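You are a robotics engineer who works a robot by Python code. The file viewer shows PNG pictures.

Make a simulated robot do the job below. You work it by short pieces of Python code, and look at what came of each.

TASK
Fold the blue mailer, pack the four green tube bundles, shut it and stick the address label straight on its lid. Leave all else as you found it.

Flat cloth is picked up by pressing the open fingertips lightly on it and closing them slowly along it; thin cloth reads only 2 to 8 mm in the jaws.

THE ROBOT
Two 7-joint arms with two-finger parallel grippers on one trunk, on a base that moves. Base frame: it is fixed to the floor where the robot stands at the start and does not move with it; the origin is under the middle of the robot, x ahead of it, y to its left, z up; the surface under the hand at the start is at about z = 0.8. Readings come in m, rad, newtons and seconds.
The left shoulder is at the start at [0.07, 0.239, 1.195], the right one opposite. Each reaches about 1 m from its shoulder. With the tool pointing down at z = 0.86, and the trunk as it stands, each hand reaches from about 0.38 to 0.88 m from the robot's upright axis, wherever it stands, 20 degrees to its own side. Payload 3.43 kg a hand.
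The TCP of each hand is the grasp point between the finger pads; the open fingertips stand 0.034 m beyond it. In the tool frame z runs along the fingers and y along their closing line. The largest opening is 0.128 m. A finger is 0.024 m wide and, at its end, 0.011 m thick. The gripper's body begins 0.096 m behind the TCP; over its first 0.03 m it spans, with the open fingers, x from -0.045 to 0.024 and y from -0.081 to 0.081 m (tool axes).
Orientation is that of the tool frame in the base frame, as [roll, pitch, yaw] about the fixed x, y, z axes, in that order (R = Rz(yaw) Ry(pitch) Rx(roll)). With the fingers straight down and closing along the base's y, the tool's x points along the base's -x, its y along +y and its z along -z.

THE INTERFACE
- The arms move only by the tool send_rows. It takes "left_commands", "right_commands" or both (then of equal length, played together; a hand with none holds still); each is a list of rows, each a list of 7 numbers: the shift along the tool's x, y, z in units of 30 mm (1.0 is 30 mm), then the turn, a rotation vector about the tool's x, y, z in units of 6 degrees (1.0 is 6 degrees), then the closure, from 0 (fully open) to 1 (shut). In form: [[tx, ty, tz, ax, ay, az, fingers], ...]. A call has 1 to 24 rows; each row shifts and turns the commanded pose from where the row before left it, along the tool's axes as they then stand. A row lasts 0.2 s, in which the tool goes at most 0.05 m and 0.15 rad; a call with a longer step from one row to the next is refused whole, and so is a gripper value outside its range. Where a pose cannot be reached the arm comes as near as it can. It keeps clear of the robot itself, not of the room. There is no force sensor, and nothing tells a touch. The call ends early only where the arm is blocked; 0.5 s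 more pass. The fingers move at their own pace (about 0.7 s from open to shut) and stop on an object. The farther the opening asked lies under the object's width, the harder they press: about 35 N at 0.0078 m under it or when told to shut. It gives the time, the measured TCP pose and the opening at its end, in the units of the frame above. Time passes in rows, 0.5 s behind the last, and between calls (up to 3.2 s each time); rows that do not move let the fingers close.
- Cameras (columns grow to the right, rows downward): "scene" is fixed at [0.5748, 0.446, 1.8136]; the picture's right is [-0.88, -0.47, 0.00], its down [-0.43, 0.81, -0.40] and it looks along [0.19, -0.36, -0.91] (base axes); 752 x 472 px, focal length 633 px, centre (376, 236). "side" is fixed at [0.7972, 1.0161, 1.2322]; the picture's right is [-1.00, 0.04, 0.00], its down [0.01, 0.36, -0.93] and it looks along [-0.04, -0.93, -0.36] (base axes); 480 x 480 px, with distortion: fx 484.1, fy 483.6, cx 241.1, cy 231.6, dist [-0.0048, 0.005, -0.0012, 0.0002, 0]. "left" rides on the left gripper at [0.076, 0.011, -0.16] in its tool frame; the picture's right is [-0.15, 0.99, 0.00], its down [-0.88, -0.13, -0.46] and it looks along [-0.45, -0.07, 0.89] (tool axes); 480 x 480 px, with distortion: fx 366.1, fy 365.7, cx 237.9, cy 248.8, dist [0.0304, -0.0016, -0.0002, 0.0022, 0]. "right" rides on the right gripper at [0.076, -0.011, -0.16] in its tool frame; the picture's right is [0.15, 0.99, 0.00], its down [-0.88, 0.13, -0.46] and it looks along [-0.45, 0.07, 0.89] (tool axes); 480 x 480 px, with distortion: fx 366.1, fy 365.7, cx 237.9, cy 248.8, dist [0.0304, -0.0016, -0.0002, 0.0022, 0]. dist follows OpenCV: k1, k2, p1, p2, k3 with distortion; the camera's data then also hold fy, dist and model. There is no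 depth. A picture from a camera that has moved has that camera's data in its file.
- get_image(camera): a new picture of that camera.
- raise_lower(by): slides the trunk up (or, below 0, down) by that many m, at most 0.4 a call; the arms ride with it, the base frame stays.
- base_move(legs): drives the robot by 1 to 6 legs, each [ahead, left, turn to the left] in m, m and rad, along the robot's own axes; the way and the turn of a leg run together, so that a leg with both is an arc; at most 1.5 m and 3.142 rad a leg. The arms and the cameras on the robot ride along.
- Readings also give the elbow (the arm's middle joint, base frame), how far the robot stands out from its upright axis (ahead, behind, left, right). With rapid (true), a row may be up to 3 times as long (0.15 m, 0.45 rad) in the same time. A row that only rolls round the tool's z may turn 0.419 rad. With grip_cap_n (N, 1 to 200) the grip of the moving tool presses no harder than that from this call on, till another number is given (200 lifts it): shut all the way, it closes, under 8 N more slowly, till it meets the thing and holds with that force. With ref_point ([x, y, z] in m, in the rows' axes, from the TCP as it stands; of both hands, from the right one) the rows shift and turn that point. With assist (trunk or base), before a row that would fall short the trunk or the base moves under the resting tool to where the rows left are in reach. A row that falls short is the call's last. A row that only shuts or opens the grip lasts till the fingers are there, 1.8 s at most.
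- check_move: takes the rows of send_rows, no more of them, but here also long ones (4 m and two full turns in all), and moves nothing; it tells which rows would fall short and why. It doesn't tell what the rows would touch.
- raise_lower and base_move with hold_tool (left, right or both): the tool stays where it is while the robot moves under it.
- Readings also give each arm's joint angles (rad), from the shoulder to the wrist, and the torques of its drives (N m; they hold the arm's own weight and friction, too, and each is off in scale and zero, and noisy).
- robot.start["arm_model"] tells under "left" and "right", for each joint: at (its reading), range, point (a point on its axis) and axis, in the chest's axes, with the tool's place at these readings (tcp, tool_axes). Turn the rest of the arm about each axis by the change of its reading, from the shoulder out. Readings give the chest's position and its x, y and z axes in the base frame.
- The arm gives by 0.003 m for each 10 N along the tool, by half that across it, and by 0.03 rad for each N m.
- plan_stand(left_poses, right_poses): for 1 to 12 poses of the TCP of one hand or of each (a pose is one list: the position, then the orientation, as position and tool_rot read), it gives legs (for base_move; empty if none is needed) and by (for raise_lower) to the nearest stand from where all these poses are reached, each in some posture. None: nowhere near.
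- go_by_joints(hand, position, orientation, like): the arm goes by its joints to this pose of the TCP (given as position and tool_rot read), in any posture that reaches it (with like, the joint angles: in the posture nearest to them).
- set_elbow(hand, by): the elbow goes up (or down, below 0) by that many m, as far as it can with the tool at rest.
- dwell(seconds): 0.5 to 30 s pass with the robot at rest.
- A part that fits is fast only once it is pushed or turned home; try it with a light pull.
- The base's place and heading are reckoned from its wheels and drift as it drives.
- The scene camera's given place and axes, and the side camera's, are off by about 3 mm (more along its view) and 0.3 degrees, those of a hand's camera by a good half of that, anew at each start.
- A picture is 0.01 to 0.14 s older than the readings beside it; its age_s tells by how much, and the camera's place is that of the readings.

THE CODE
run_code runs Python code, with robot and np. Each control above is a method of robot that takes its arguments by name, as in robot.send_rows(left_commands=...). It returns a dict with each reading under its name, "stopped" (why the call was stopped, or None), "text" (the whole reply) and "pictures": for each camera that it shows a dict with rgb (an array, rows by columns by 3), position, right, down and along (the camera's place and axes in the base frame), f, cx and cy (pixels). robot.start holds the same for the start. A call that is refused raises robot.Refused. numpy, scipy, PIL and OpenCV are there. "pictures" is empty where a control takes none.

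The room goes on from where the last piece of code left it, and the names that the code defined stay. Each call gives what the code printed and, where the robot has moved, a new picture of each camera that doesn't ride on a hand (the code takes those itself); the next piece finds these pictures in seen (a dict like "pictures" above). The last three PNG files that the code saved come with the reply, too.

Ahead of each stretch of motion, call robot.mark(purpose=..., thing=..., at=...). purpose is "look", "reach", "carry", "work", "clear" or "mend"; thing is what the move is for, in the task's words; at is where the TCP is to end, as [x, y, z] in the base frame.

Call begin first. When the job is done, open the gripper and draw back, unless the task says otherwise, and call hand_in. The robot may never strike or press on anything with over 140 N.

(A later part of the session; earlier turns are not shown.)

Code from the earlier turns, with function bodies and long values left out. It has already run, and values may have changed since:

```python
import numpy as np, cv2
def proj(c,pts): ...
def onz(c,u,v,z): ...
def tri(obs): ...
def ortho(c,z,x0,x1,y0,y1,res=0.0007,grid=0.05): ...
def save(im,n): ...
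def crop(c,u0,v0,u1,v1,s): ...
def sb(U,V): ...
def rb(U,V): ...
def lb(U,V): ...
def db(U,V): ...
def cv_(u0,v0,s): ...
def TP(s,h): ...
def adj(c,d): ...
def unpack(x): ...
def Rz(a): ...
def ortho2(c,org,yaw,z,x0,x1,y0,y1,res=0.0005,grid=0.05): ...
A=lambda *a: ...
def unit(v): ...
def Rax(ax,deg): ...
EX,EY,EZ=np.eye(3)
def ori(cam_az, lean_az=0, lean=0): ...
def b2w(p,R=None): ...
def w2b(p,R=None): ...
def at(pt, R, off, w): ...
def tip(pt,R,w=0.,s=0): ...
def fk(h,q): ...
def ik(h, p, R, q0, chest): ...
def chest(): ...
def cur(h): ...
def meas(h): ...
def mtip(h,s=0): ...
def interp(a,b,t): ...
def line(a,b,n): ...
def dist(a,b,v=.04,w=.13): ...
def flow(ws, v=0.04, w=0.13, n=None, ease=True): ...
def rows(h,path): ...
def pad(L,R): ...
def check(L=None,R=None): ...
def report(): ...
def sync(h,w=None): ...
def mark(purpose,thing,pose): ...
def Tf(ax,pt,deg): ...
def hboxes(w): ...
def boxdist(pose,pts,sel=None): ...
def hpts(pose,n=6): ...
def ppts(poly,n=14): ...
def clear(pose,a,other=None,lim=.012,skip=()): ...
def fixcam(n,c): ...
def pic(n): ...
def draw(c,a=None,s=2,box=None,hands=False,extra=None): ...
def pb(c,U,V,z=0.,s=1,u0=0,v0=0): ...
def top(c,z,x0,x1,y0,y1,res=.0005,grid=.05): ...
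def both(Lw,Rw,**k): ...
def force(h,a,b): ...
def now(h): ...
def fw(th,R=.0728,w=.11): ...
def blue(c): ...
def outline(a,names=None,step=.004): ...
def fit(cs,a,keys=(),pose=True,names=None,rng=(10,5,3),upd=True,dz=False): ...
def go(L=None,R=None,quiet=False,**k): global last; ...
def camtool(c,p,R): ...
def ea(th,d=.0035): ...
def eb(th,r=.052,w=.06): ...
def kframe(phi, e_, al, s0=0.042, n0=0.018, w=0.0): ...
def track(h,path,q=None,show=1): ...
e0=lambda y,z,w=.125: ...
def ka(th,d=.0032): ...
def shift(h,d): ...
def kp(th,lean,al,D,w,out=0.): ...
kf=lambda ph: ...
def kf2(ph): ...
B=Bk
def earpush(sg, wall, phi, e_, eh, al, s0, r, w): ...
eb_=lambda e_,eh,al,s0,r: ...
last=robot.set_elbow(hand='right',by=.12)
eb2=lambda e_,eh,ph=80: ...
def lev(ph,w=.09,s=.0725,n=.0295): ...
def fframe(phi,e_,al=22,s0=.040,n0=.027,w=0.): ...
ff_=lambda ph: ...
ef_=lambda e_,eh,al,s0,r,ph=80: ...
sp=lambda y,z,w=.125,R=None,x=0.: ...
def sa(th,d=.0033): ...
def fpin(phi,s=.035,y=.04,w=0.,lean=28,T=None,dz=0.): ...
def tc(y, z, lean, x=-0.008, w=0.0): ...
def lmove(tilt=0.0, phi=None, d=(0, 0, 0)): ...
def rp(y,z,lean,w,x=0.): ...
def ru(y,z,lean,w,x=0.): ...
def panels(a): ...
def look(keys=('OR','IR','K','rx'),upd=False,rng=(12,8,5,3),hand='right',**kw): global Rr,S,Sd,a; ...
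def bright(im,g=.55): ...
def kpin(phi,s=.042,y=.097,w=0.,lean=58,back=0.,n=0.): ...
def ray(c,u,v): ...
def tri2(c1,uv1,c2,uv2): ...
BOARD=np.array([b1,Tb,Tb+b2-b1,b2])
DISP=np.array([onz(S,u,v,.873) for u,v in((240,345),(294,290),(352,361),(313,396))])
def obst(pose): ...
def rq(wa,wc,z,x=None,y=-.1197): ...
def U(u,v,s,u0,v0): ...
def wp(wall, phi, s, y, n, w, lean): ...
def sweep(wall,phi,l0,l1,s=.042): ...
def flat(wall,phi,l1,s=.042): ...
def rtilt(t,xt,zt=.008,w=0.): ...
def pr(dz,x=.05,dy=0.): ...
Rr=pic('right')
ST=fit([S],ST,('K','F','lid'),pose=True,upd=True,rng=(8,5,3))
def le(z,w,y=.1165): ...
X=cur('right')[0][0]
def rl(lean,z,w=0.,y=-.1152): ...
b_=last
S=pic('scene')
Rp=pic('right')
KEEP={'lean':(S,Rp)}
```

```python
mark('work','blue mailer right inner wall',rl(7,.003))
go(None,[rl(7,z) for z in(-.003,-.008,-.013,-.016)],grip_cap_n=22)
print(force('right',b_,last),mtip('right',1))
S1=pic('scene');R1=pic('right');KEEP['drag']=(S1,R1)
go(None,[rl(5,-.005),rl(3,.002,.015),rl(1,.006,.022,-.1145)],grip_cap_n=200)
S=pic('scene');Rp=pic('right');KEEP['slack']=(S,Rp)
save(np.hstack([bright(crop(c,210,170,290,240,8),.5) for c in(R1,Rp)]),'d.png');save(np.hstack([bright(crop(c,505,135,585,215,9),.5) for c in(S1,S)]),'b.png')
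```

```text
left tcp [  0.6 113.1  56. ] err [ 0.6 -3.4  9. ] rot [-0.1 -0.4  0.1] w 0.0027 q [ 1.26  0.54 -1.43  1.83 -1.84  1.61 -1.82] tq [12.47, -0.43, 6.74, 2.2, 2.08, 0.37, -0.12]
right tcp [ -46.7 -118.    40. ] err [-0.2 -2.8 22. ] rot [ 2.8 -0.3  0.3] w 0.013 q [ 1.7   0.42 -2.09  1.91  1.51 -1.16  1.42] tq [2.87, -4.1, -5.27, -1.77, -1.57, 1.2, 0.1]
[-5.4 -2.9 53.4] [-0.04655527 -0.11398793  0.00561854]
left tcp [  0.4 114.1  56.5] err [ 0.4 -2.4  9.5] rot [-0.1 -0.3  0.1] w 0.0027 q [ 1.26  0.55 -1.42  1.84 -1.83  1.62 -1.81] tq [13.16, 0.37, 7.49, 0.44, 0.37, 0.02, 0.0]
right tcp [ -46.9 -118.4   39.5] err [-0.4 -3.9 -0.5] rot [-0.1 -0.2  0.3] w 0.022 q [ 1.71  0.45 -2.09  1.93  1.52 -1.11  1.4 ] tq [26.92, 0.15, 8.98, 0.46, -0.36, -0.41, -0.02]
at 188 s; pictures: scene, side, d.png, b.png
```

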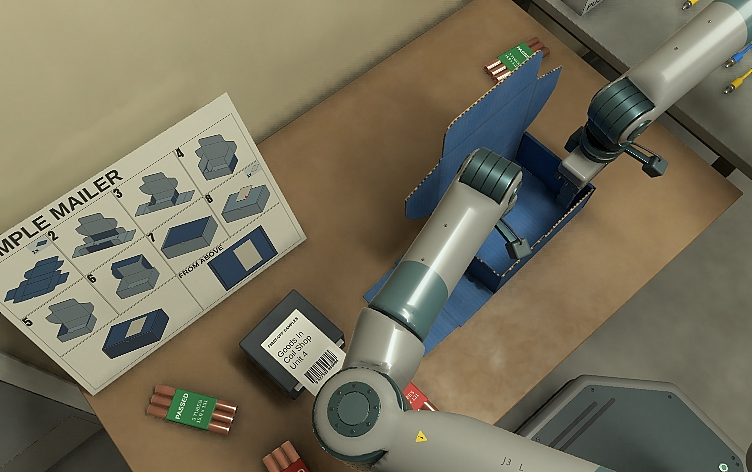

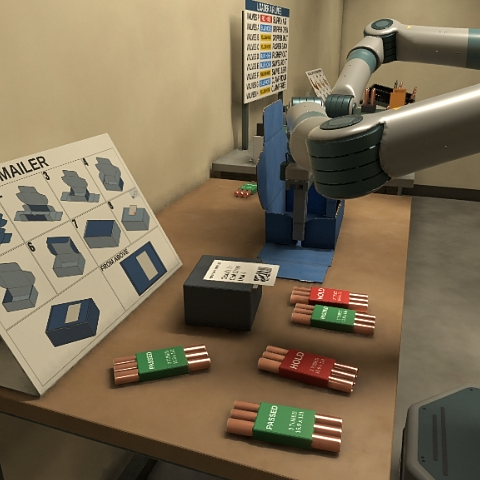

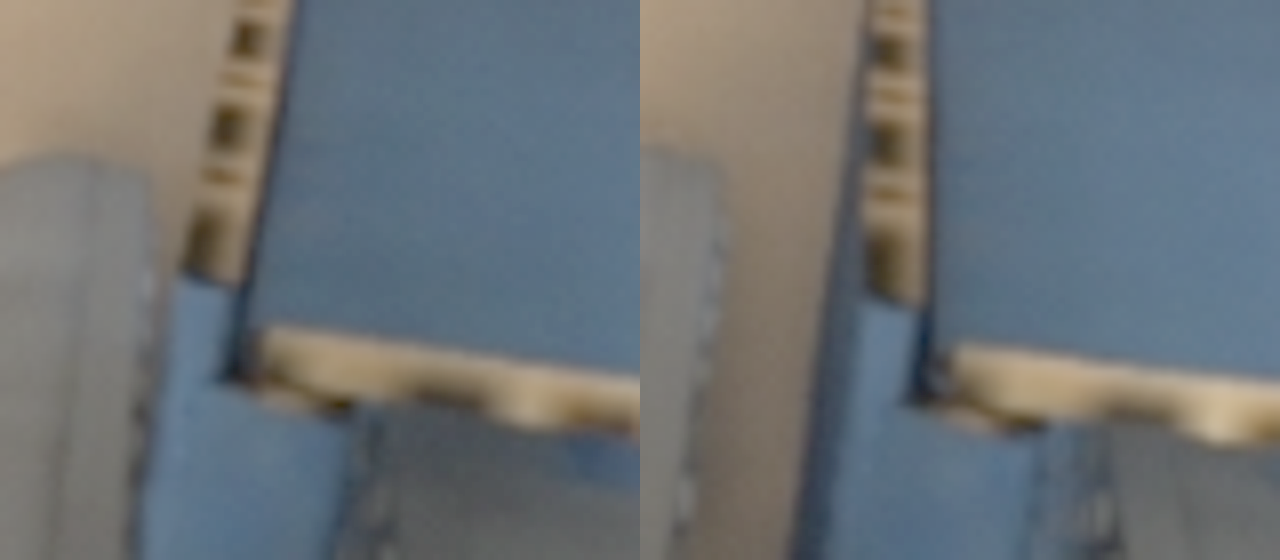

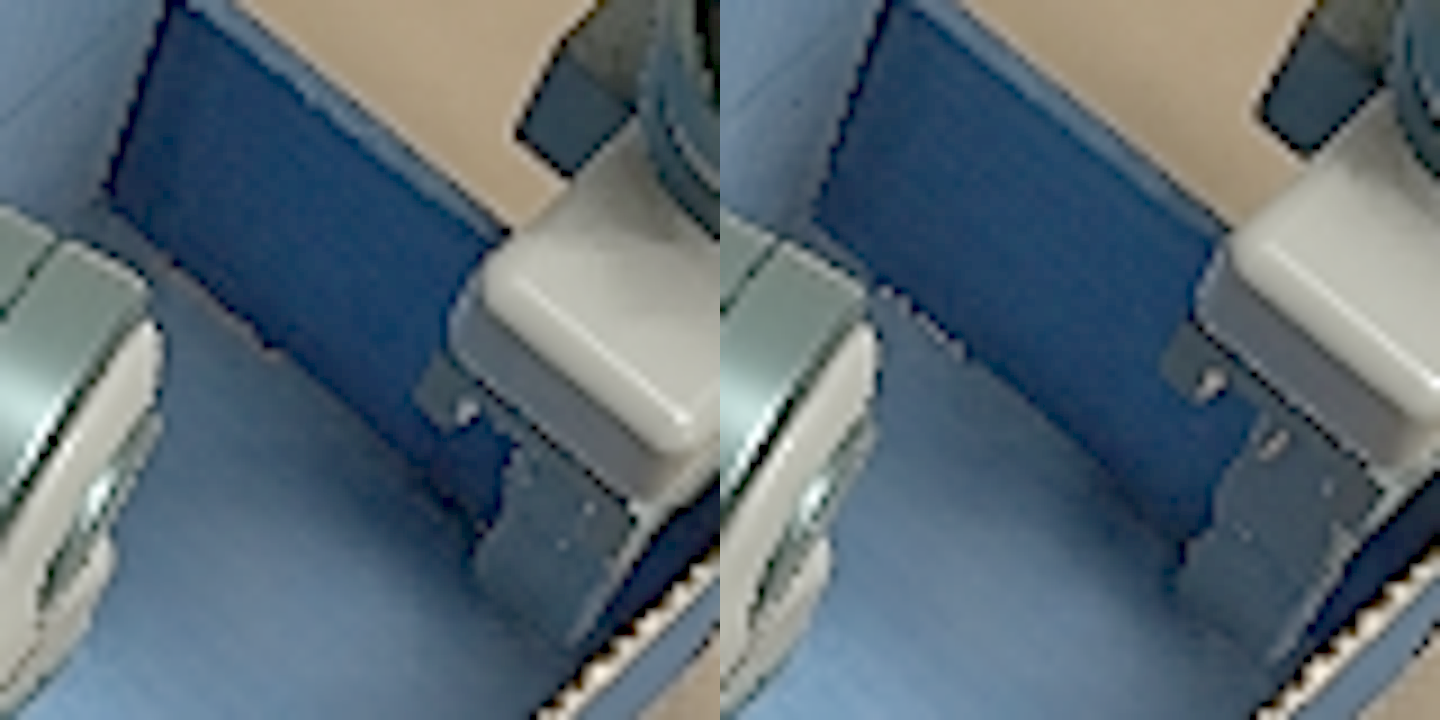

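```python
mark('reach','blue mailer right wall ridge',pr(.007))
go(None,[rl(2.5,.009,.010),rl(4,.009,0.),rl(4.5,.007,0.)],quiet=True)
R0=cur('right');yr=mtip('right',1)[1]+.002+.0005;print(yr,mtip('right',1),last['right_grip_width'])
yr=-.1118
L0=cur('left')
Lw=[le(.021,.0006),le(.024,.022)]+flow([le(.024,.022),le(.07,.026),tip([0,.108,.096],ori(180,90,5),.02),tip([.018,.04,.104],ori(180,93,26),.004),pr(.02,.042,.075),pr(.014,.05,.025),pr(.007,.051)],v=.035,w=.11)
for p in Lw[-6:]: print((p[0]*1000).round(),clear(p,ST,meas('right')+(.01,),lim=.008))
t=check(Lw+[pr(-.03)])
if 'every row' in t:
    go(Lw,None)
    look(keys=('K','F','lid'),K=90,F=90,lid=-7,hand='left',rng=(6,4,3))
    print(mtip('left',0),mtip('right',0))
    save(bright(crop(Rr,200,0,400,260,5),.45),'c.png');save(bright(crop(pic('right'),190,120,300,240,9),.5),'b.png')
```

```text
-0.11090809519344916 [-0.04561244 -0.1134081   0.00960408] 0.0084
[ 23.  37. 134.] {'hand': ('tip-', 51), 'zmin': np.float64(98.3)}
[ 32.  13. 133.] {'hand': ('tip-', 36), 'zmin': np.float64(98.2)}
[ 39. -13. 131.] {'lid': ('body', np.float64(4.4)), 'dL': ('body', np.float64(4.3)), 'hand': ('fin-', 26), 'zmin': np.float64(98.1)}
[ 45. -44. 128.] {'lid': ('body', np.float64(-1.5)), 'tuck': ('wrist', np.float64(5.1)), 'dL': ('wrist', np.float64(2.9)), 'hand': ('body', 22), 'zmin': np.float64(95.4)}
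[ 48. -78. 122.] {'lid': ('body', np.float64(-4.8)), 'tuck': ('wrist', np.float64(2.1)), 'hand': ('body', 13), 'zmin': np.float64(89.7)}
[ 49. -92. 118.] {'lid': ('body', np.float64(-5.7)), 'tuck': ('wrist', np.float64(2.0)), 'IR': ('tip+', np.float64(7.4)), 'hand': ('body2', 12), 'zmin': np.float64(85.1)}
every row is in reach
left tcp [ 50.3 -94.2 120.7] err [ 1.4 -2.3  2.8] rot [-0.2 -0.1  0. ] w 0.0001 q [ 1.1   0.37 -1.16  1.67 -1.78  1.08 -1.96] tq [18.88, -0.75, 13.0, 3.51, 0.57, -0.44, 0.04]
right tcp [ -45.5 -116.8   43.8] err [ 0.9 -1.6  2.8] rot [ 3.  -0.1  0.2] w 0.0085 q [ 1.72  0.45 -2.09  1.93  1.52 -1.12  1.41] tq [23.96, -1.18, 5.89, -0.85, -0.6, -1.49, 0.25]
fit d(mm) [-1.   0.3] dyaw 0.73 dz -0.0 {'K': np.float64(88.6), 'F': np.float64(86.4), 'lid': np.float64(-5.1)} [214, 266] med 0.2
[ 0.05237761 -0.11780447  0.09632832] [-0.0454724  -0.11763826  0.0098112 ]
at 192 s; pictures: scene, side, a.png, c.png, b.png
```

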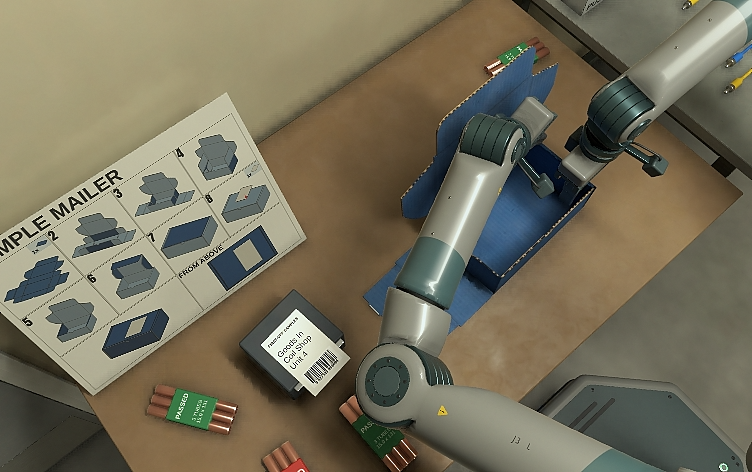

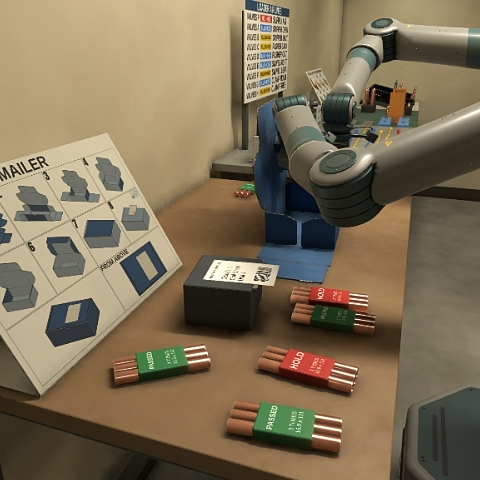

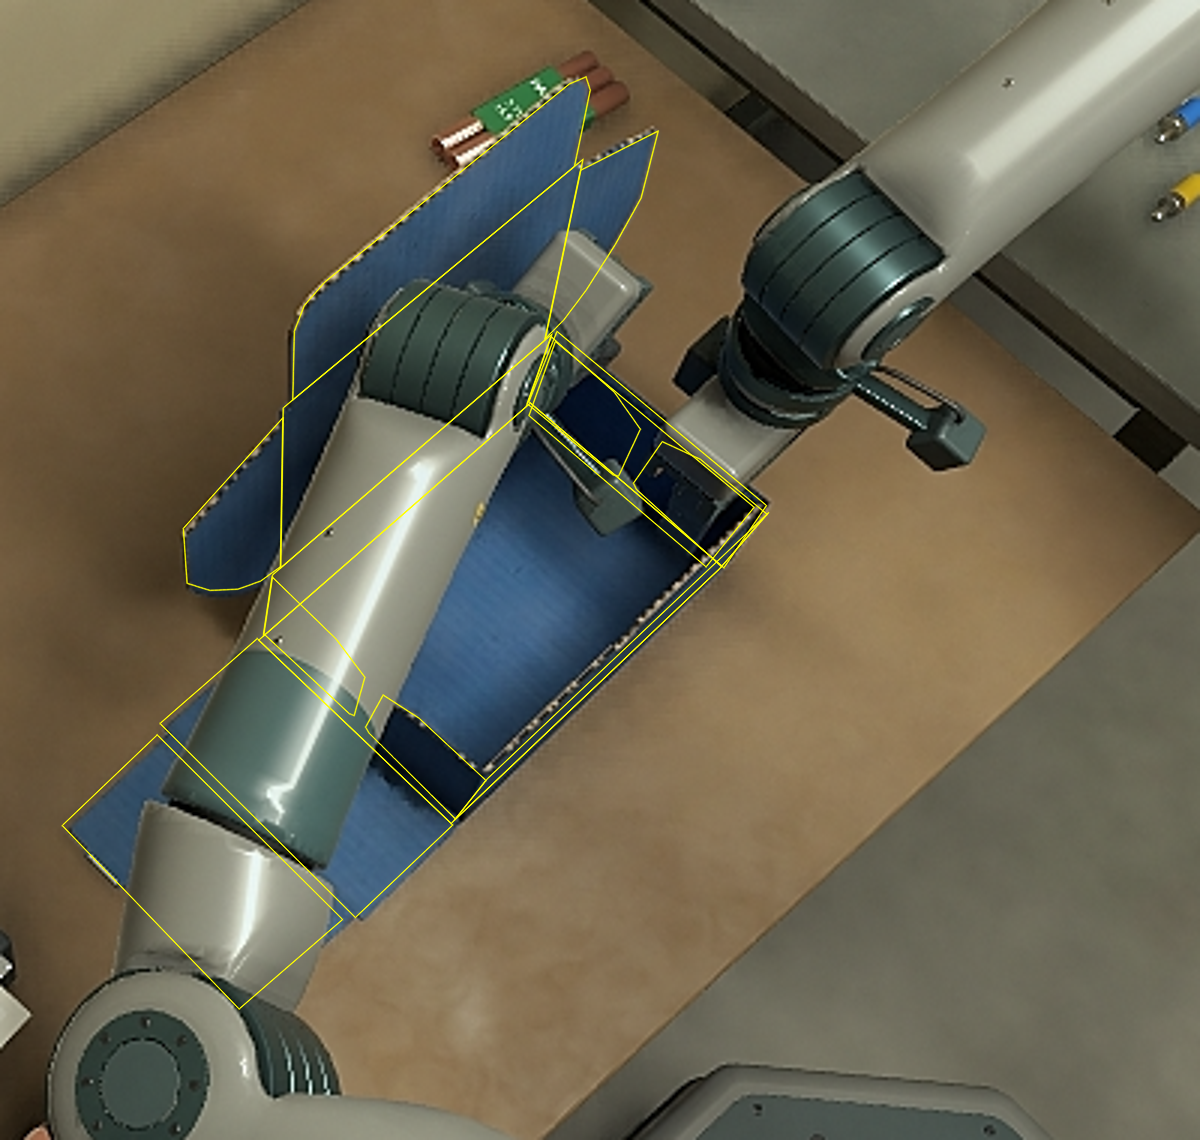

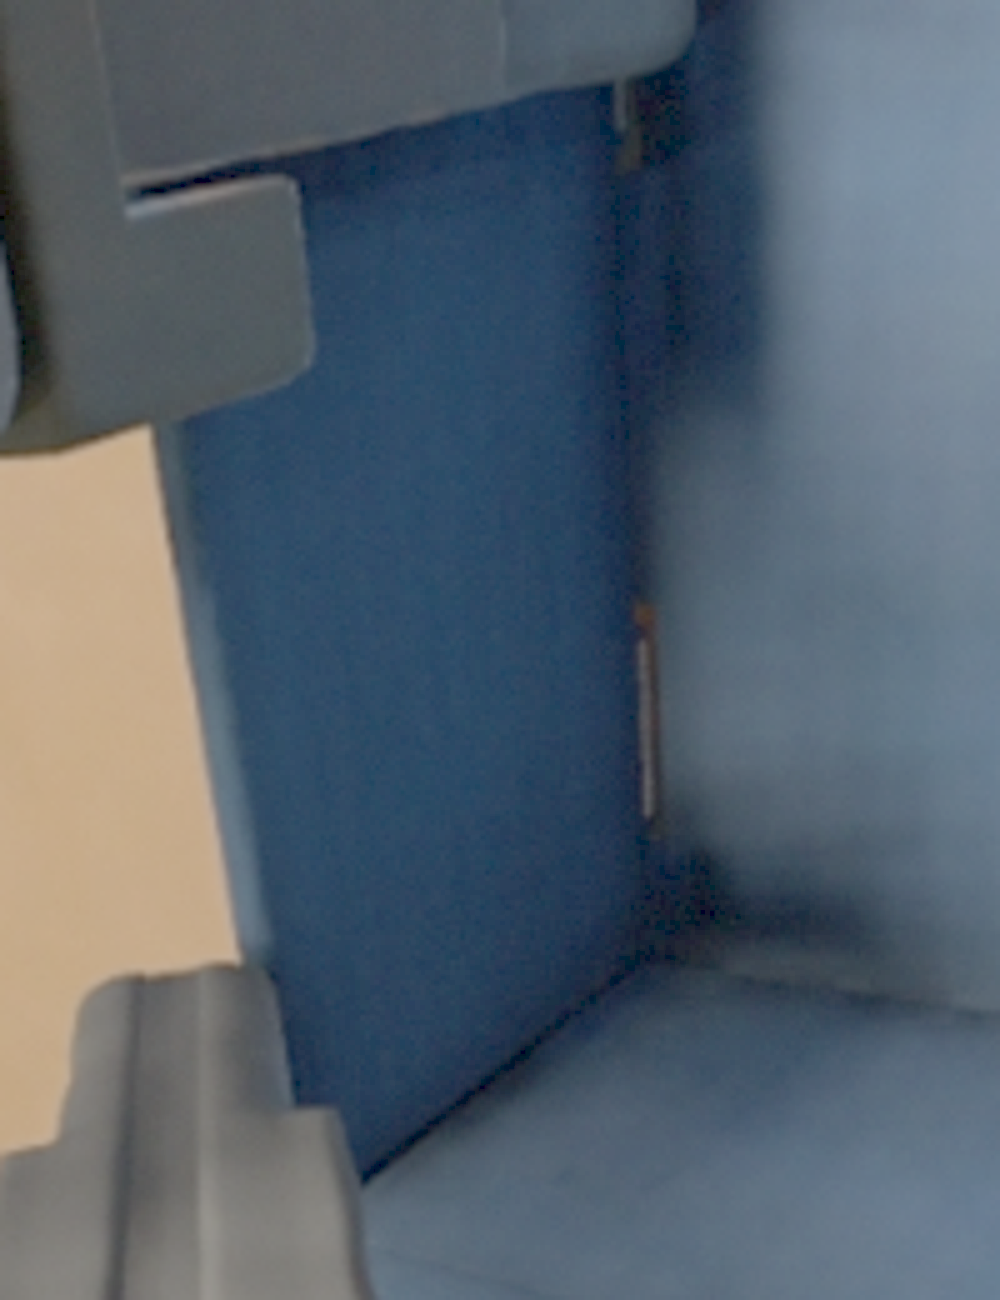

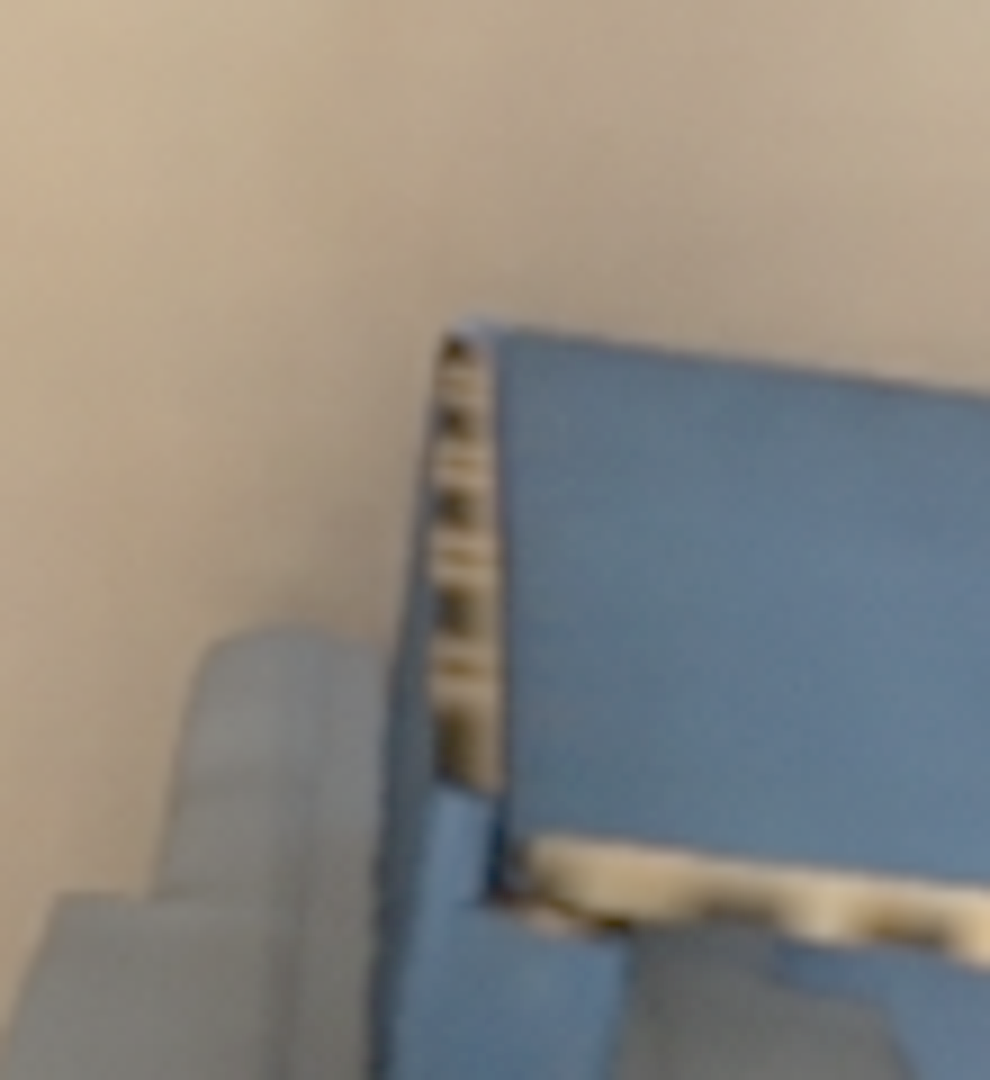

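```python
b_=last
mark('work','blue mailer right wall ridge',pr(-.003))
go([pr(0,.051),pr(-.008,.051),pr(-.016,.051)],None)
print(force('left',b_,last),mtip('left'))
L1=pic('left');R1=pic('right')
go([pr(-.022,.051),pr(-.029,.051),pr(-.036,.051),pr(-.036,.051)],[rl(4,.004),rl(3.5,.002),rl(3.5,.0),rl(3.5,.0)],grip_cap_n=14)
print(force('left',b_,last),mtip('left'))
L2=pic('left');R2=pic('right');KEEP['p1']=(L1,R1);KEEP['p2']=(L2,R2)
save(np.hstack([bright(crop(c,290,0,370,230,6),.45) for c in(Rr,L1,L2)]),'a.png');save(np.hstack([bright(crop(c,210,170,290,240,8),.5) for c in(R1,R2)]),'d.png')
```

```text
left tcp [ 49.7 -94.7 110.7] err [ 0.9 -2.8 15.8] rot [-1.5 -0.4  0.2] w 0.0001 q [ 1.08  0.38 -1.16  1.66 -1.78  1.04 -1.99] tq [8.71, 3.02, -2.07, -4.31, -1.13, 2.85, -0.26]
right tcp [ -46.9 -118.4   39.7] err [-0.4 -3.2 -1.3] rot [ 3.6 -0.1  0.1] w 0.0089 q [ 1.7   0.45 -2.09  1.93  1.51 -1.11  1.4 ] tq [27.44, -1.23, 6.82, -0.94, -0.64, -2.62, 0.18]
[-4.9  4.6 26. ] [ 0.05200669 -0.11883232  0.08686136]
left tcp [ 48.6 -94.2 105.5] err [-0.2 -2.4 30.6] rot [-3.3 -0.4  0.2] w 0.0001 q [ 1.06  0.38 -1.15  1.65 -1.77  1.01 -2.03] tq [-2.23, 5.8, -18.81, -13.31, -3.79, 6.09, -0.58]
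right tcp [ -47.1 -116.8   37.8] err [-0.7 -1.6  3.8] rot [ 1.3 -0.3  0. ] w 0.0111 q [ 1.7   0.44 -2.1   1.92  1.51 -1.12  1.4 ] tq [22.17, -0.82, 5.07, 0.69, -0.14, -0.84, -0.07]
[-12.8  13.4  55.8] [ 0.05089459 -0.11911098  0.08244424]
at 194 s; pictures: scene, side, a.png, d.png
```

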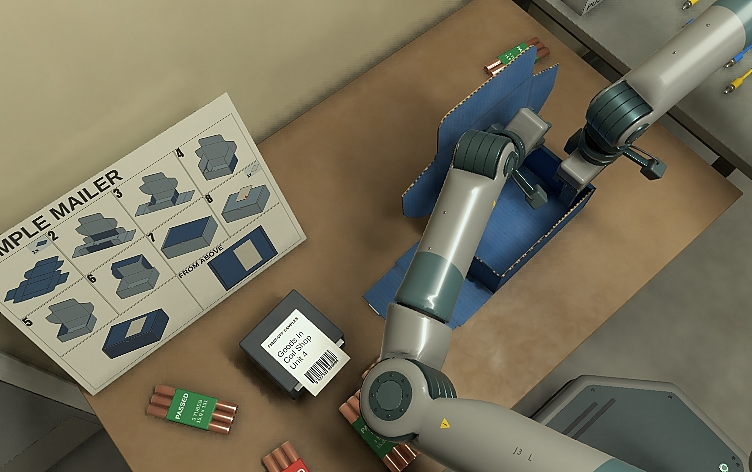

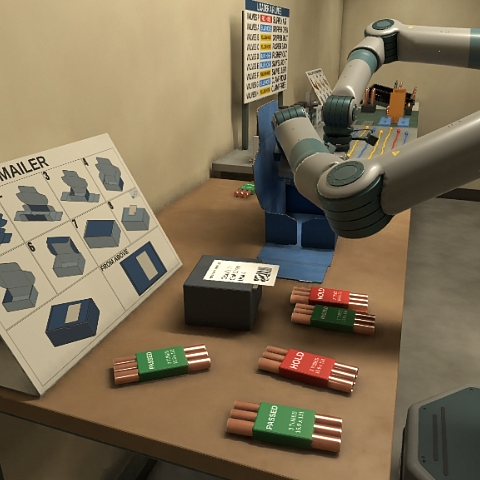

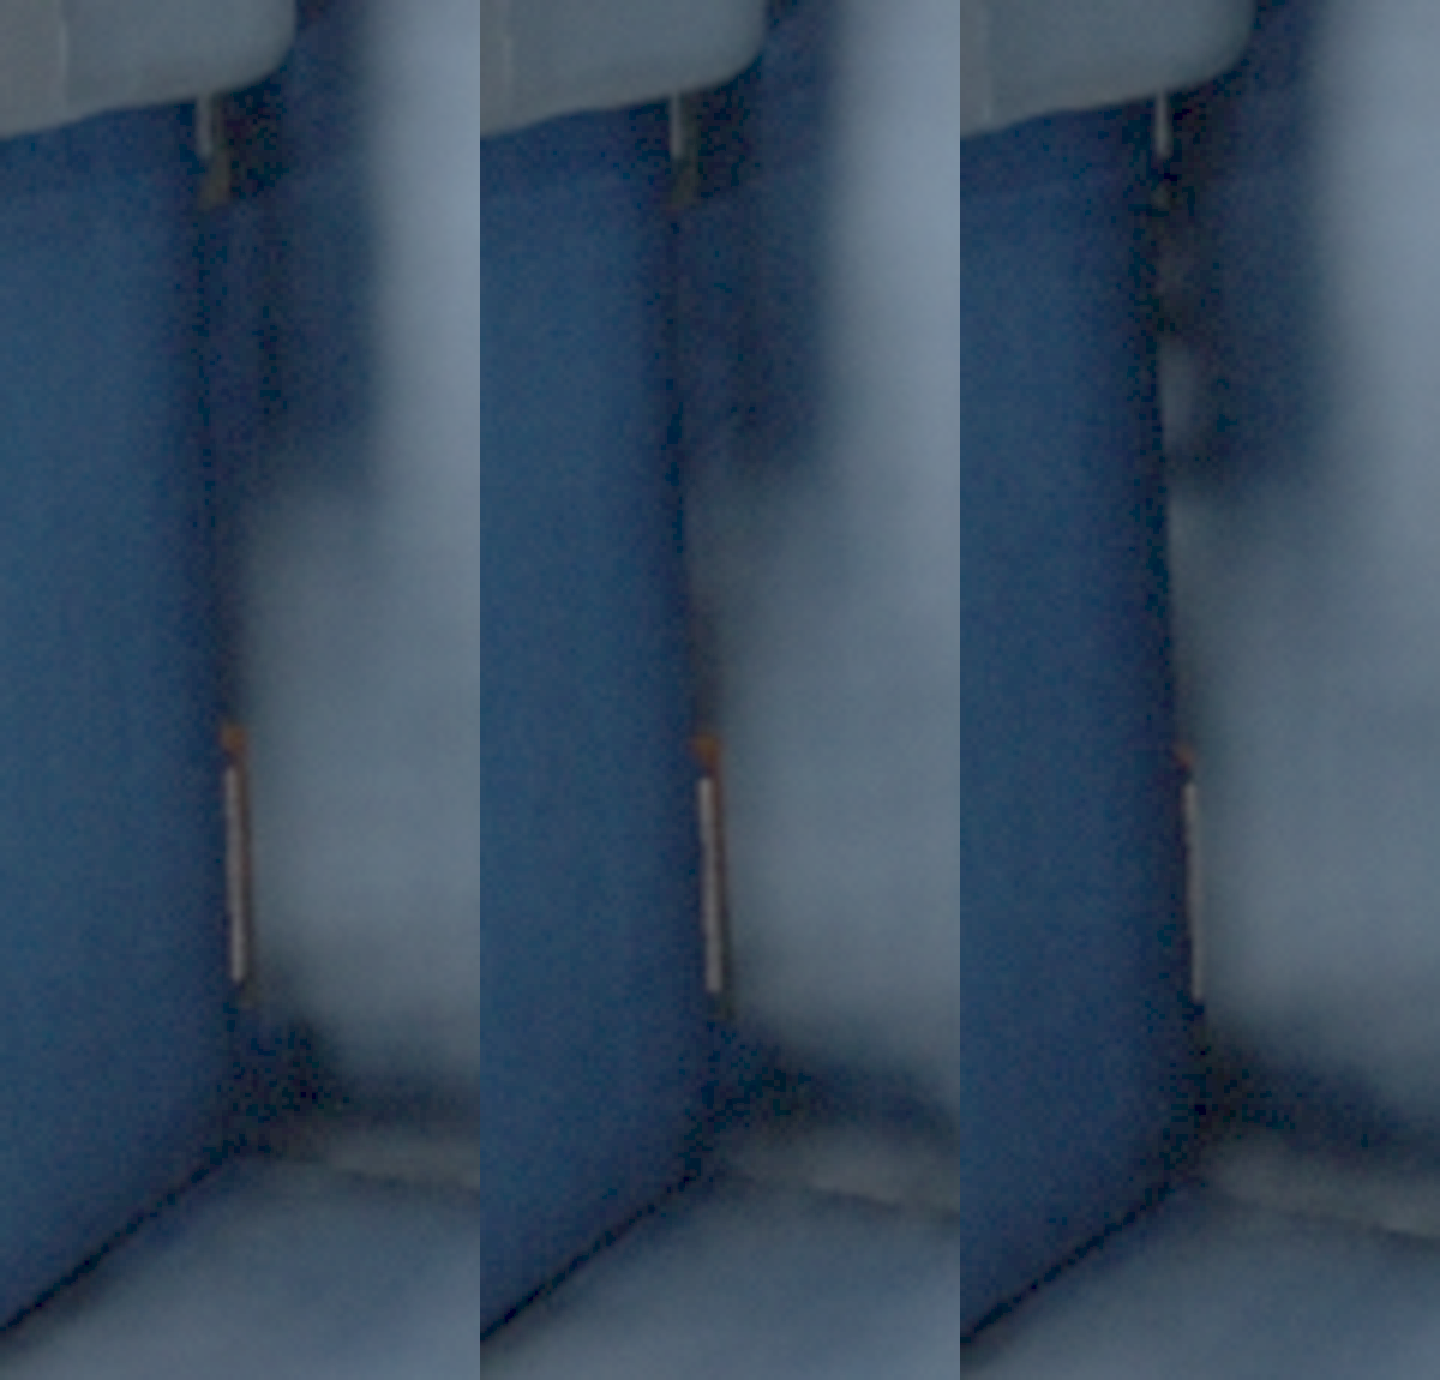

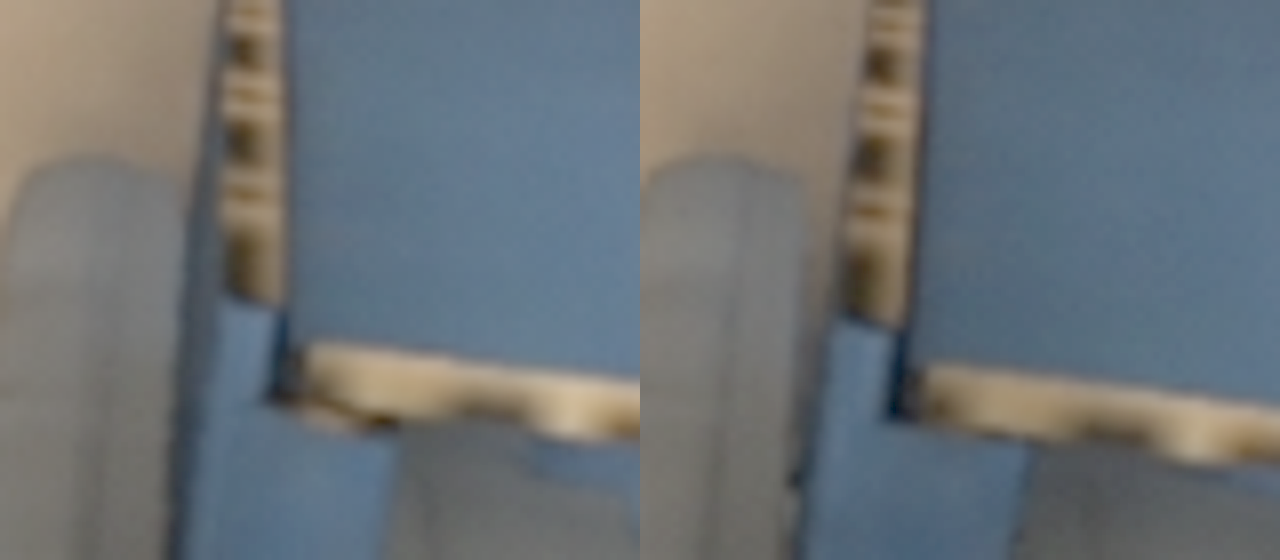

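```python
mark('work','blue mailer right side wall',pr(.008))
go([pr(-.022,.051),pr(-.006,.05),pr(.008,.049,.003),pr(.008,.049,.003)],[rl(2.5,.002),rl(1,.005),rl(0,.007,.016,-.1148),rl(0,.008,.022,-.1145)],grip_cap_n=200)
L3=pic('left');R3=pic('right');KEEP['p3']=(L3,R3)
save(np.hstack([bright(crop(c,290,0,370,230,6),.45) for c in(L2,L3)]),'a.png');save(np.hstack([bright(crop(c,210,170,290,240,8),.5) for c in(R2,R3)]),'d.png')
```

```text
left tcp [ 46.1 -91.8 122.8] err [-0.7 -2.9  3.9] rot [-0.2  0.1 -0.1] w 0.0001 q [ 1.1   0.38 -1.16  1.69 -1.78  1.08 -1.95] tq [19.05, -0.76, 13.02, 3.7, 0.63, -0.36, -0.02]
right tcp [ -45.7 -118.2   42.5] err [ 0.8 -3.7  0.5] rot [-0.1 -0.3  0.1] w 0.0224 q [ 1.7   0.46 -2.08  1.94  1.51 -1.11  1.4 ] tq [25.77, -1.6, 8.55, -0.94, -0.31, -0.05, -0.07]
at 196 s; pictures: scene, side, a.png, d.png
```

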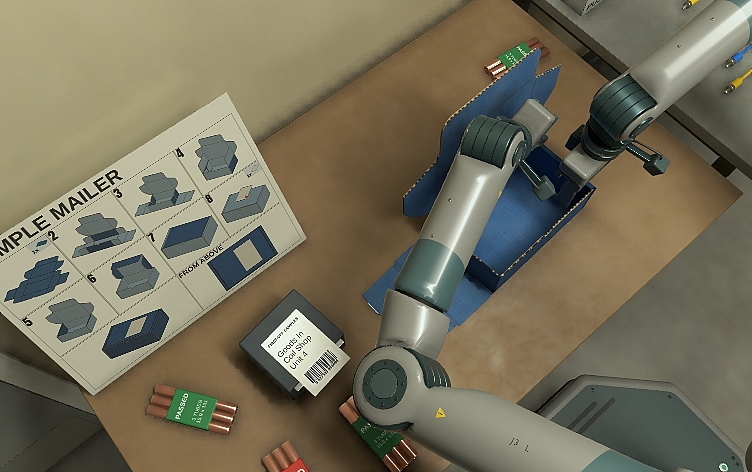

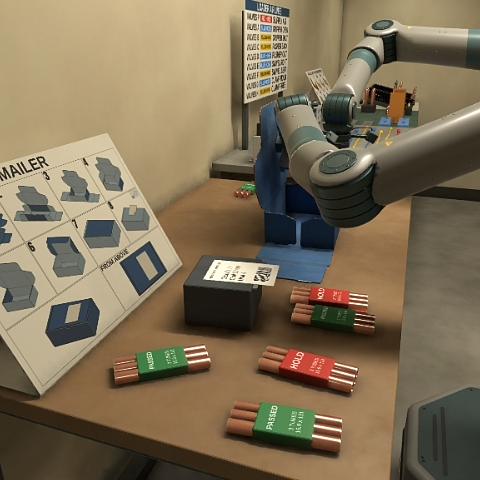

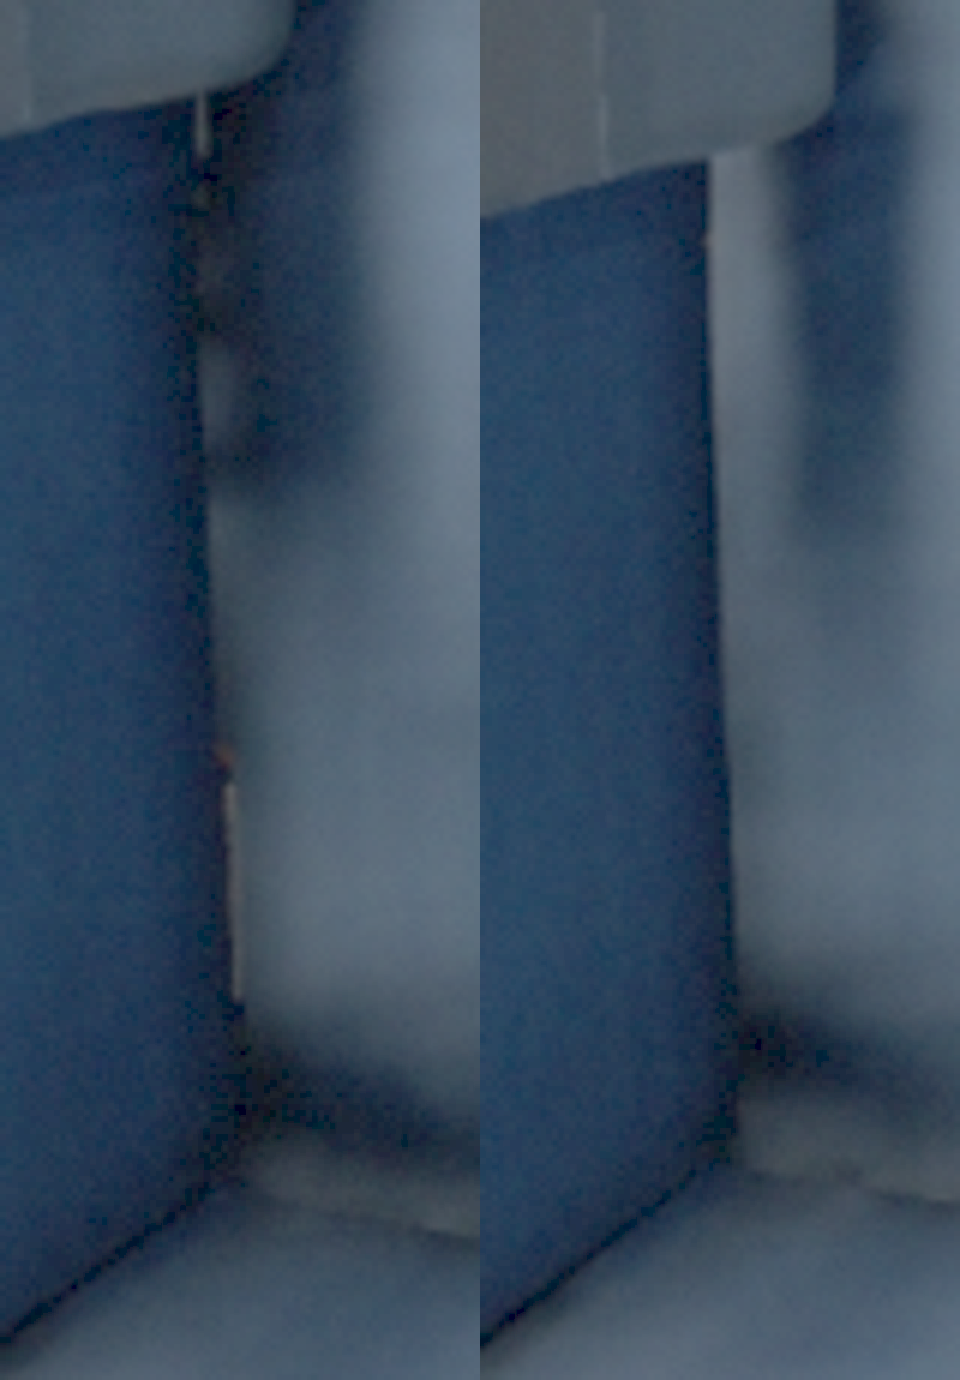

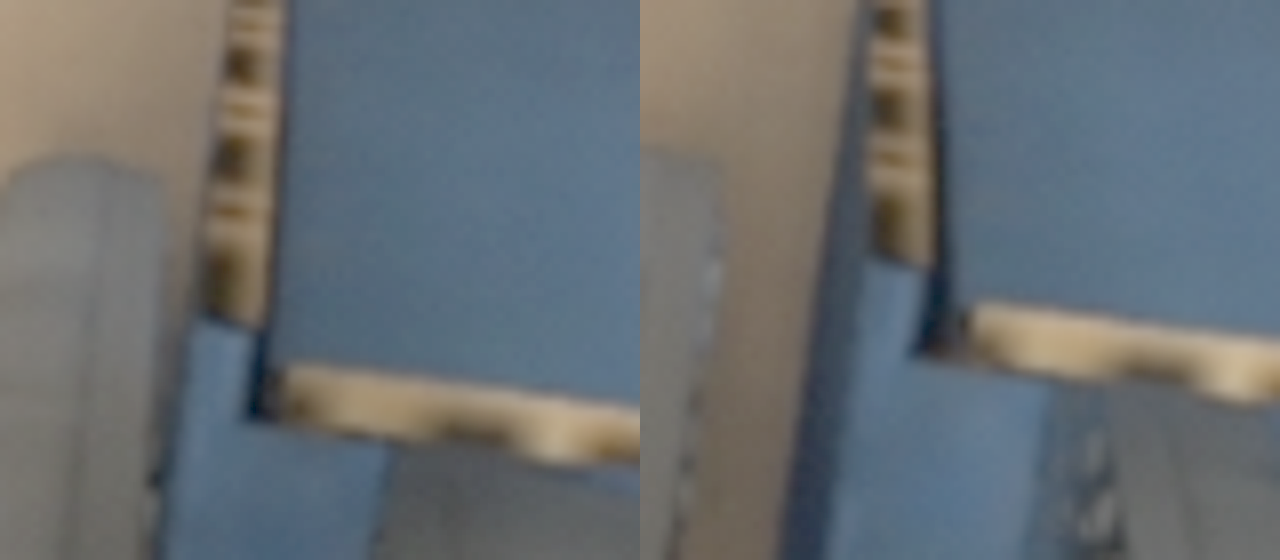

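```python
S=pic('scene');Sd=pic('side')
ST.update(K=89,F=90.5,lid=-5,IR=180,OR=90,eKR=90,eFR=90,eKL=86,eFL=87)
a=fit([S],ST,('K','lid'),pose=True,upd=False,rng=(6,4,3),names=['K','lid','tuck','dL','dR','OL','IL','OR'])
LAB=np.array([[.721,.3435,.872],[.7036,.2699,.872],[.816,.243,.872],[.834,.315,.872]])
save(draw(S,ST,3,(220,200,520,440),extra=[[w2b(x) for x in P] for P in(LAB,DISP,DISP-A(0,0,.073))]),'a.png')
print(np.array([w2b(x) for x in DISP]).round(3),np.array([w2b(x) for x in LAB]).round(3))
print(mtip('right'),cur('right')[0])
```

```text
fit d(mm) [-0.9 -0.8] dyaw 0.13 dz 0.0 {'K': np.float64(88.2), 'lid': np.float64(-2.7)} [205] med 0.13
[[ 0.116  0.482  0.073]
 [ 0.128  0.366  0.073]
 [-0.016  0.374  0.073]
 [-0.016  0.45   0.073]] [[-0.018  0.448  0.072]
 [-0.011  0.373  0.072]
 [ 0.104  0.383  0.072]
 [ 0.098  0.457  0.072]]
[-0.04549269 -0.11824563  0.00850066] [-0.04647073 -0.1145      0.042     ]
at 196 s; pictures: a.png
```

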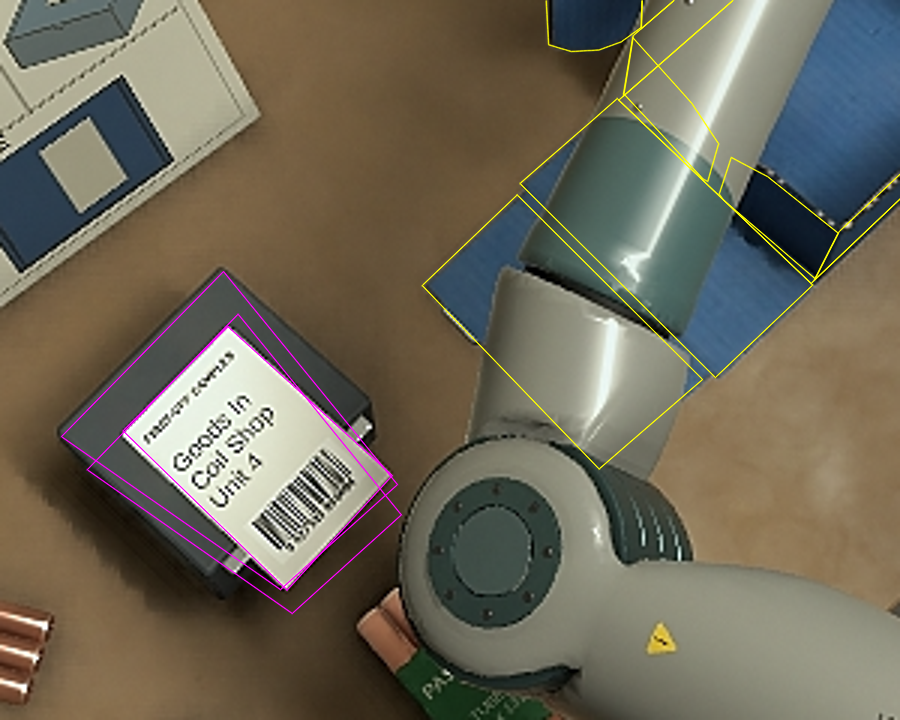

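```python
DISP=np.array([onz(S,u,v,.873) for u,v in((240,345),(294,290),(345,337),(293,397))])
OB={'board':ppts(BOARD,20),'disp':np.concatenate([ppts(DISP-A(0,0,d)) for d in(0,.02,.04,.06)]),'label':ppts(LAB)}
def obst(pose):
    Q=Rz(-B['yaw']);return {k:round(boxdist(pose,(P-B['o'])@Q.T).min()*1000) for k,P in OB.items()}
ST.update(K=88.5,lid=-3)
SH=A(0,-.11,0)
Rg=(cur('right')[0]+A(0,-.001,0),cur('right')[1],0.)
def rmove(sh,roll,dz=0.):
    T=Tf(EX,(0,-.12),roll);return (T[:3,:3]@Rg[0]+T[:3,3]+SH*sh+A(0,0,dz),T[:3,:3]@Rg[1],0.)
def lc(y,z,lean,w=0.,x=-.04,sh=0.):
    # left hand leaning outward: upper (inner) finger's back corner at (x,y,z)
    return at(A(x,y,z)+SH*sh,ori(180,90,lean),[0,-(w/2+.011),.034],w)
print((ori(180,90,40)@EY).round(2))
L0=cur('left')
Lw=flow([L0,pr(.018,.04,.05),tip([.005,.04,.112],ori(180,92,42)),lc(.24,.112,40,sh=1,x=-.03),lc(.292,.075,39,sh=1),lc(.292,.032,40,sh=1),lc(.280,.02,41,sh=1),lc(.257,.019,43,sh=1)],v=.032,w=.1)
n=len(Lw);print(n)
sh=[0,0,.04,.2,.42,.65,.85,.97]+[1]*(n-8);ro=[0]*5+[.5,1.8,3.5,5.3,6.5]+[7]*(n-10)
Rw=[rmove(s,r,.002 if 1<i<n-2 else 0) for i,(s,r) in enumerate(zip(sh,ro))]
for p,r_,s,r in zip(Lw,Rw,sh,ro):
    T=Tf(EX,(0,-.12),r);pl=(T[:3,:3].T@(p[0]-SH*s-T[:3,3]),T[:3,:3].T@p[1],p[2]);c=clear(pl,ST,lim=.012);c['zmin']=round(hpts(p)[:,2].min()*1000)
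    print((p[0]*1000).round(),c,obst(p))
check(Lw,Rw)
```

```text
[ 0.    0.77 -0.64]
14
[ 44. -71. 123.] {'lid': ('body', np.float64(-0.7)), 'tuck': ('wrist', np.float64(6.1)), 'dL': ('wrist', np.float64(10.2)), 'zmin': 91} {'board': 278, 'disp': 288, 'label': 299}
[ 38. -41. 129.] {'lid': ('body', np.float64(5.6)), 'dL': ('body', np.float64(9.2)), 'zmin': 96} {'board': 263, 'disp': 268, 'label': 282}
[ 29. -11. 133.] {'zmin': 100} {'board': 251, 'disp': 242, 'label': 257}
[ 19.  19. 135.] {'zmin': 103} {'board': 244, 'disp': 217, 'label': 232}
[  9.  49. 137.] {'zmin': 104} {'board': 238, 'disp': 193, 'label': 207}
[ -1.  79. 137.] {'zmin': 104} {'board': 235, 'disp': 170, 'label': 183}
[-13. 109. 136.] {'zmin': 103} {'board': 236, 'disp': 148, 'label': 160}
[-24. 139. 133.] {'zmin': 100} {'board': 240, 'disp': 125, 'label': 137}
[-32. 167. 130.] {'zmin': 96} {'board': 245, 'disp': 103, 'label': 114}
[-38. 199. 113.] {'zmin': 80} {'board': 244, 'disp': 73, 'label': 81}
[-40. 212.  89.] {'zmin': 56} {'board': 235, 'disp': 47, 'label': 55}
[-40. 212.  56.] {'zmin': 23} {'board': 220, 'disp': 24, 'label': 32}
[-40. 193.  37.] {'zmin': 5} {'board': 212, 'disp': 24, 'label': 36}
[-40. 178.  36.] {'IL': ('fin-', np.float64(0.7)), 'zmin': 4} {'board': 210, 'disp': 36, 'label': 49}
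every row is in reach
at 196 s; pictures: scene, side
```

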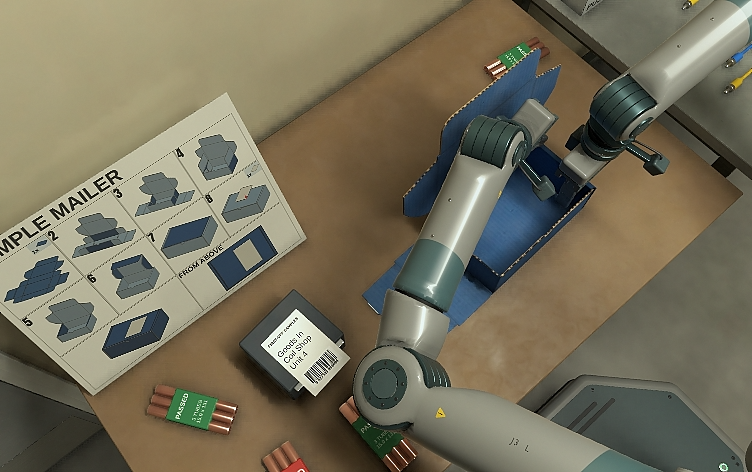

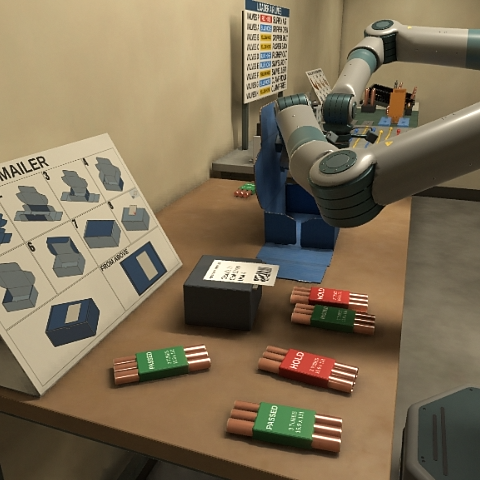

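```python
mark('reach','blue mailer left side panel',Lw[-1])
go(Lw,Rw)
B['o']=b2w(SH)
S=pic('scene');Sd=pic('side');Lr=pic('left')
a=dict(ST,rx=-7.,z=.2385*np.sin(np.radians(7))*1000,OL=0.,IL=0.)
a=fit([S,Sd],a,('K','rx','z','OL'),pose=True,upd=False,rng=(8,5,3))
save(draw(S,a,3,(380,0,752,340)),'a.png');save(draw(Lr,a,2),'c.png')
```

```text
left tcp [-40.2 174.9  38.9] err [-0.2 -3.3  2.5] rot [-0.3  0.  -0.2] w 0.0001 q [ 0.8   0.97 -1.05  1.94 -1.48  1.   -2.39] tq [13.08, 6.18, 12.52, 3.86, 0.94, -0.26, 0.0]
right tcp [ -45.7 -235.3   41.4] err [ 0.8 -4.8 -0.8] rot [ 0.1 -0.2  0.2] w 0.0086 q [ 1.72  0.78 -2.12  1.96  1.55 -1.    1.08] tq [23.27, -1.33, 7.91, -0.07, -0.25, 0.12, 0.09]
fit d(mm) [-0.5 -4.6] dyaw 0.23 dz 0.0 {'K': np.float64(88.4), 'rx': np.float64(-6.9), 'z': np.float64(28.3), 'OL': np.float64(-0.0)} [301, 123] med 0.34
at 199 s; pictures: scene, side, a.png, c.png
```

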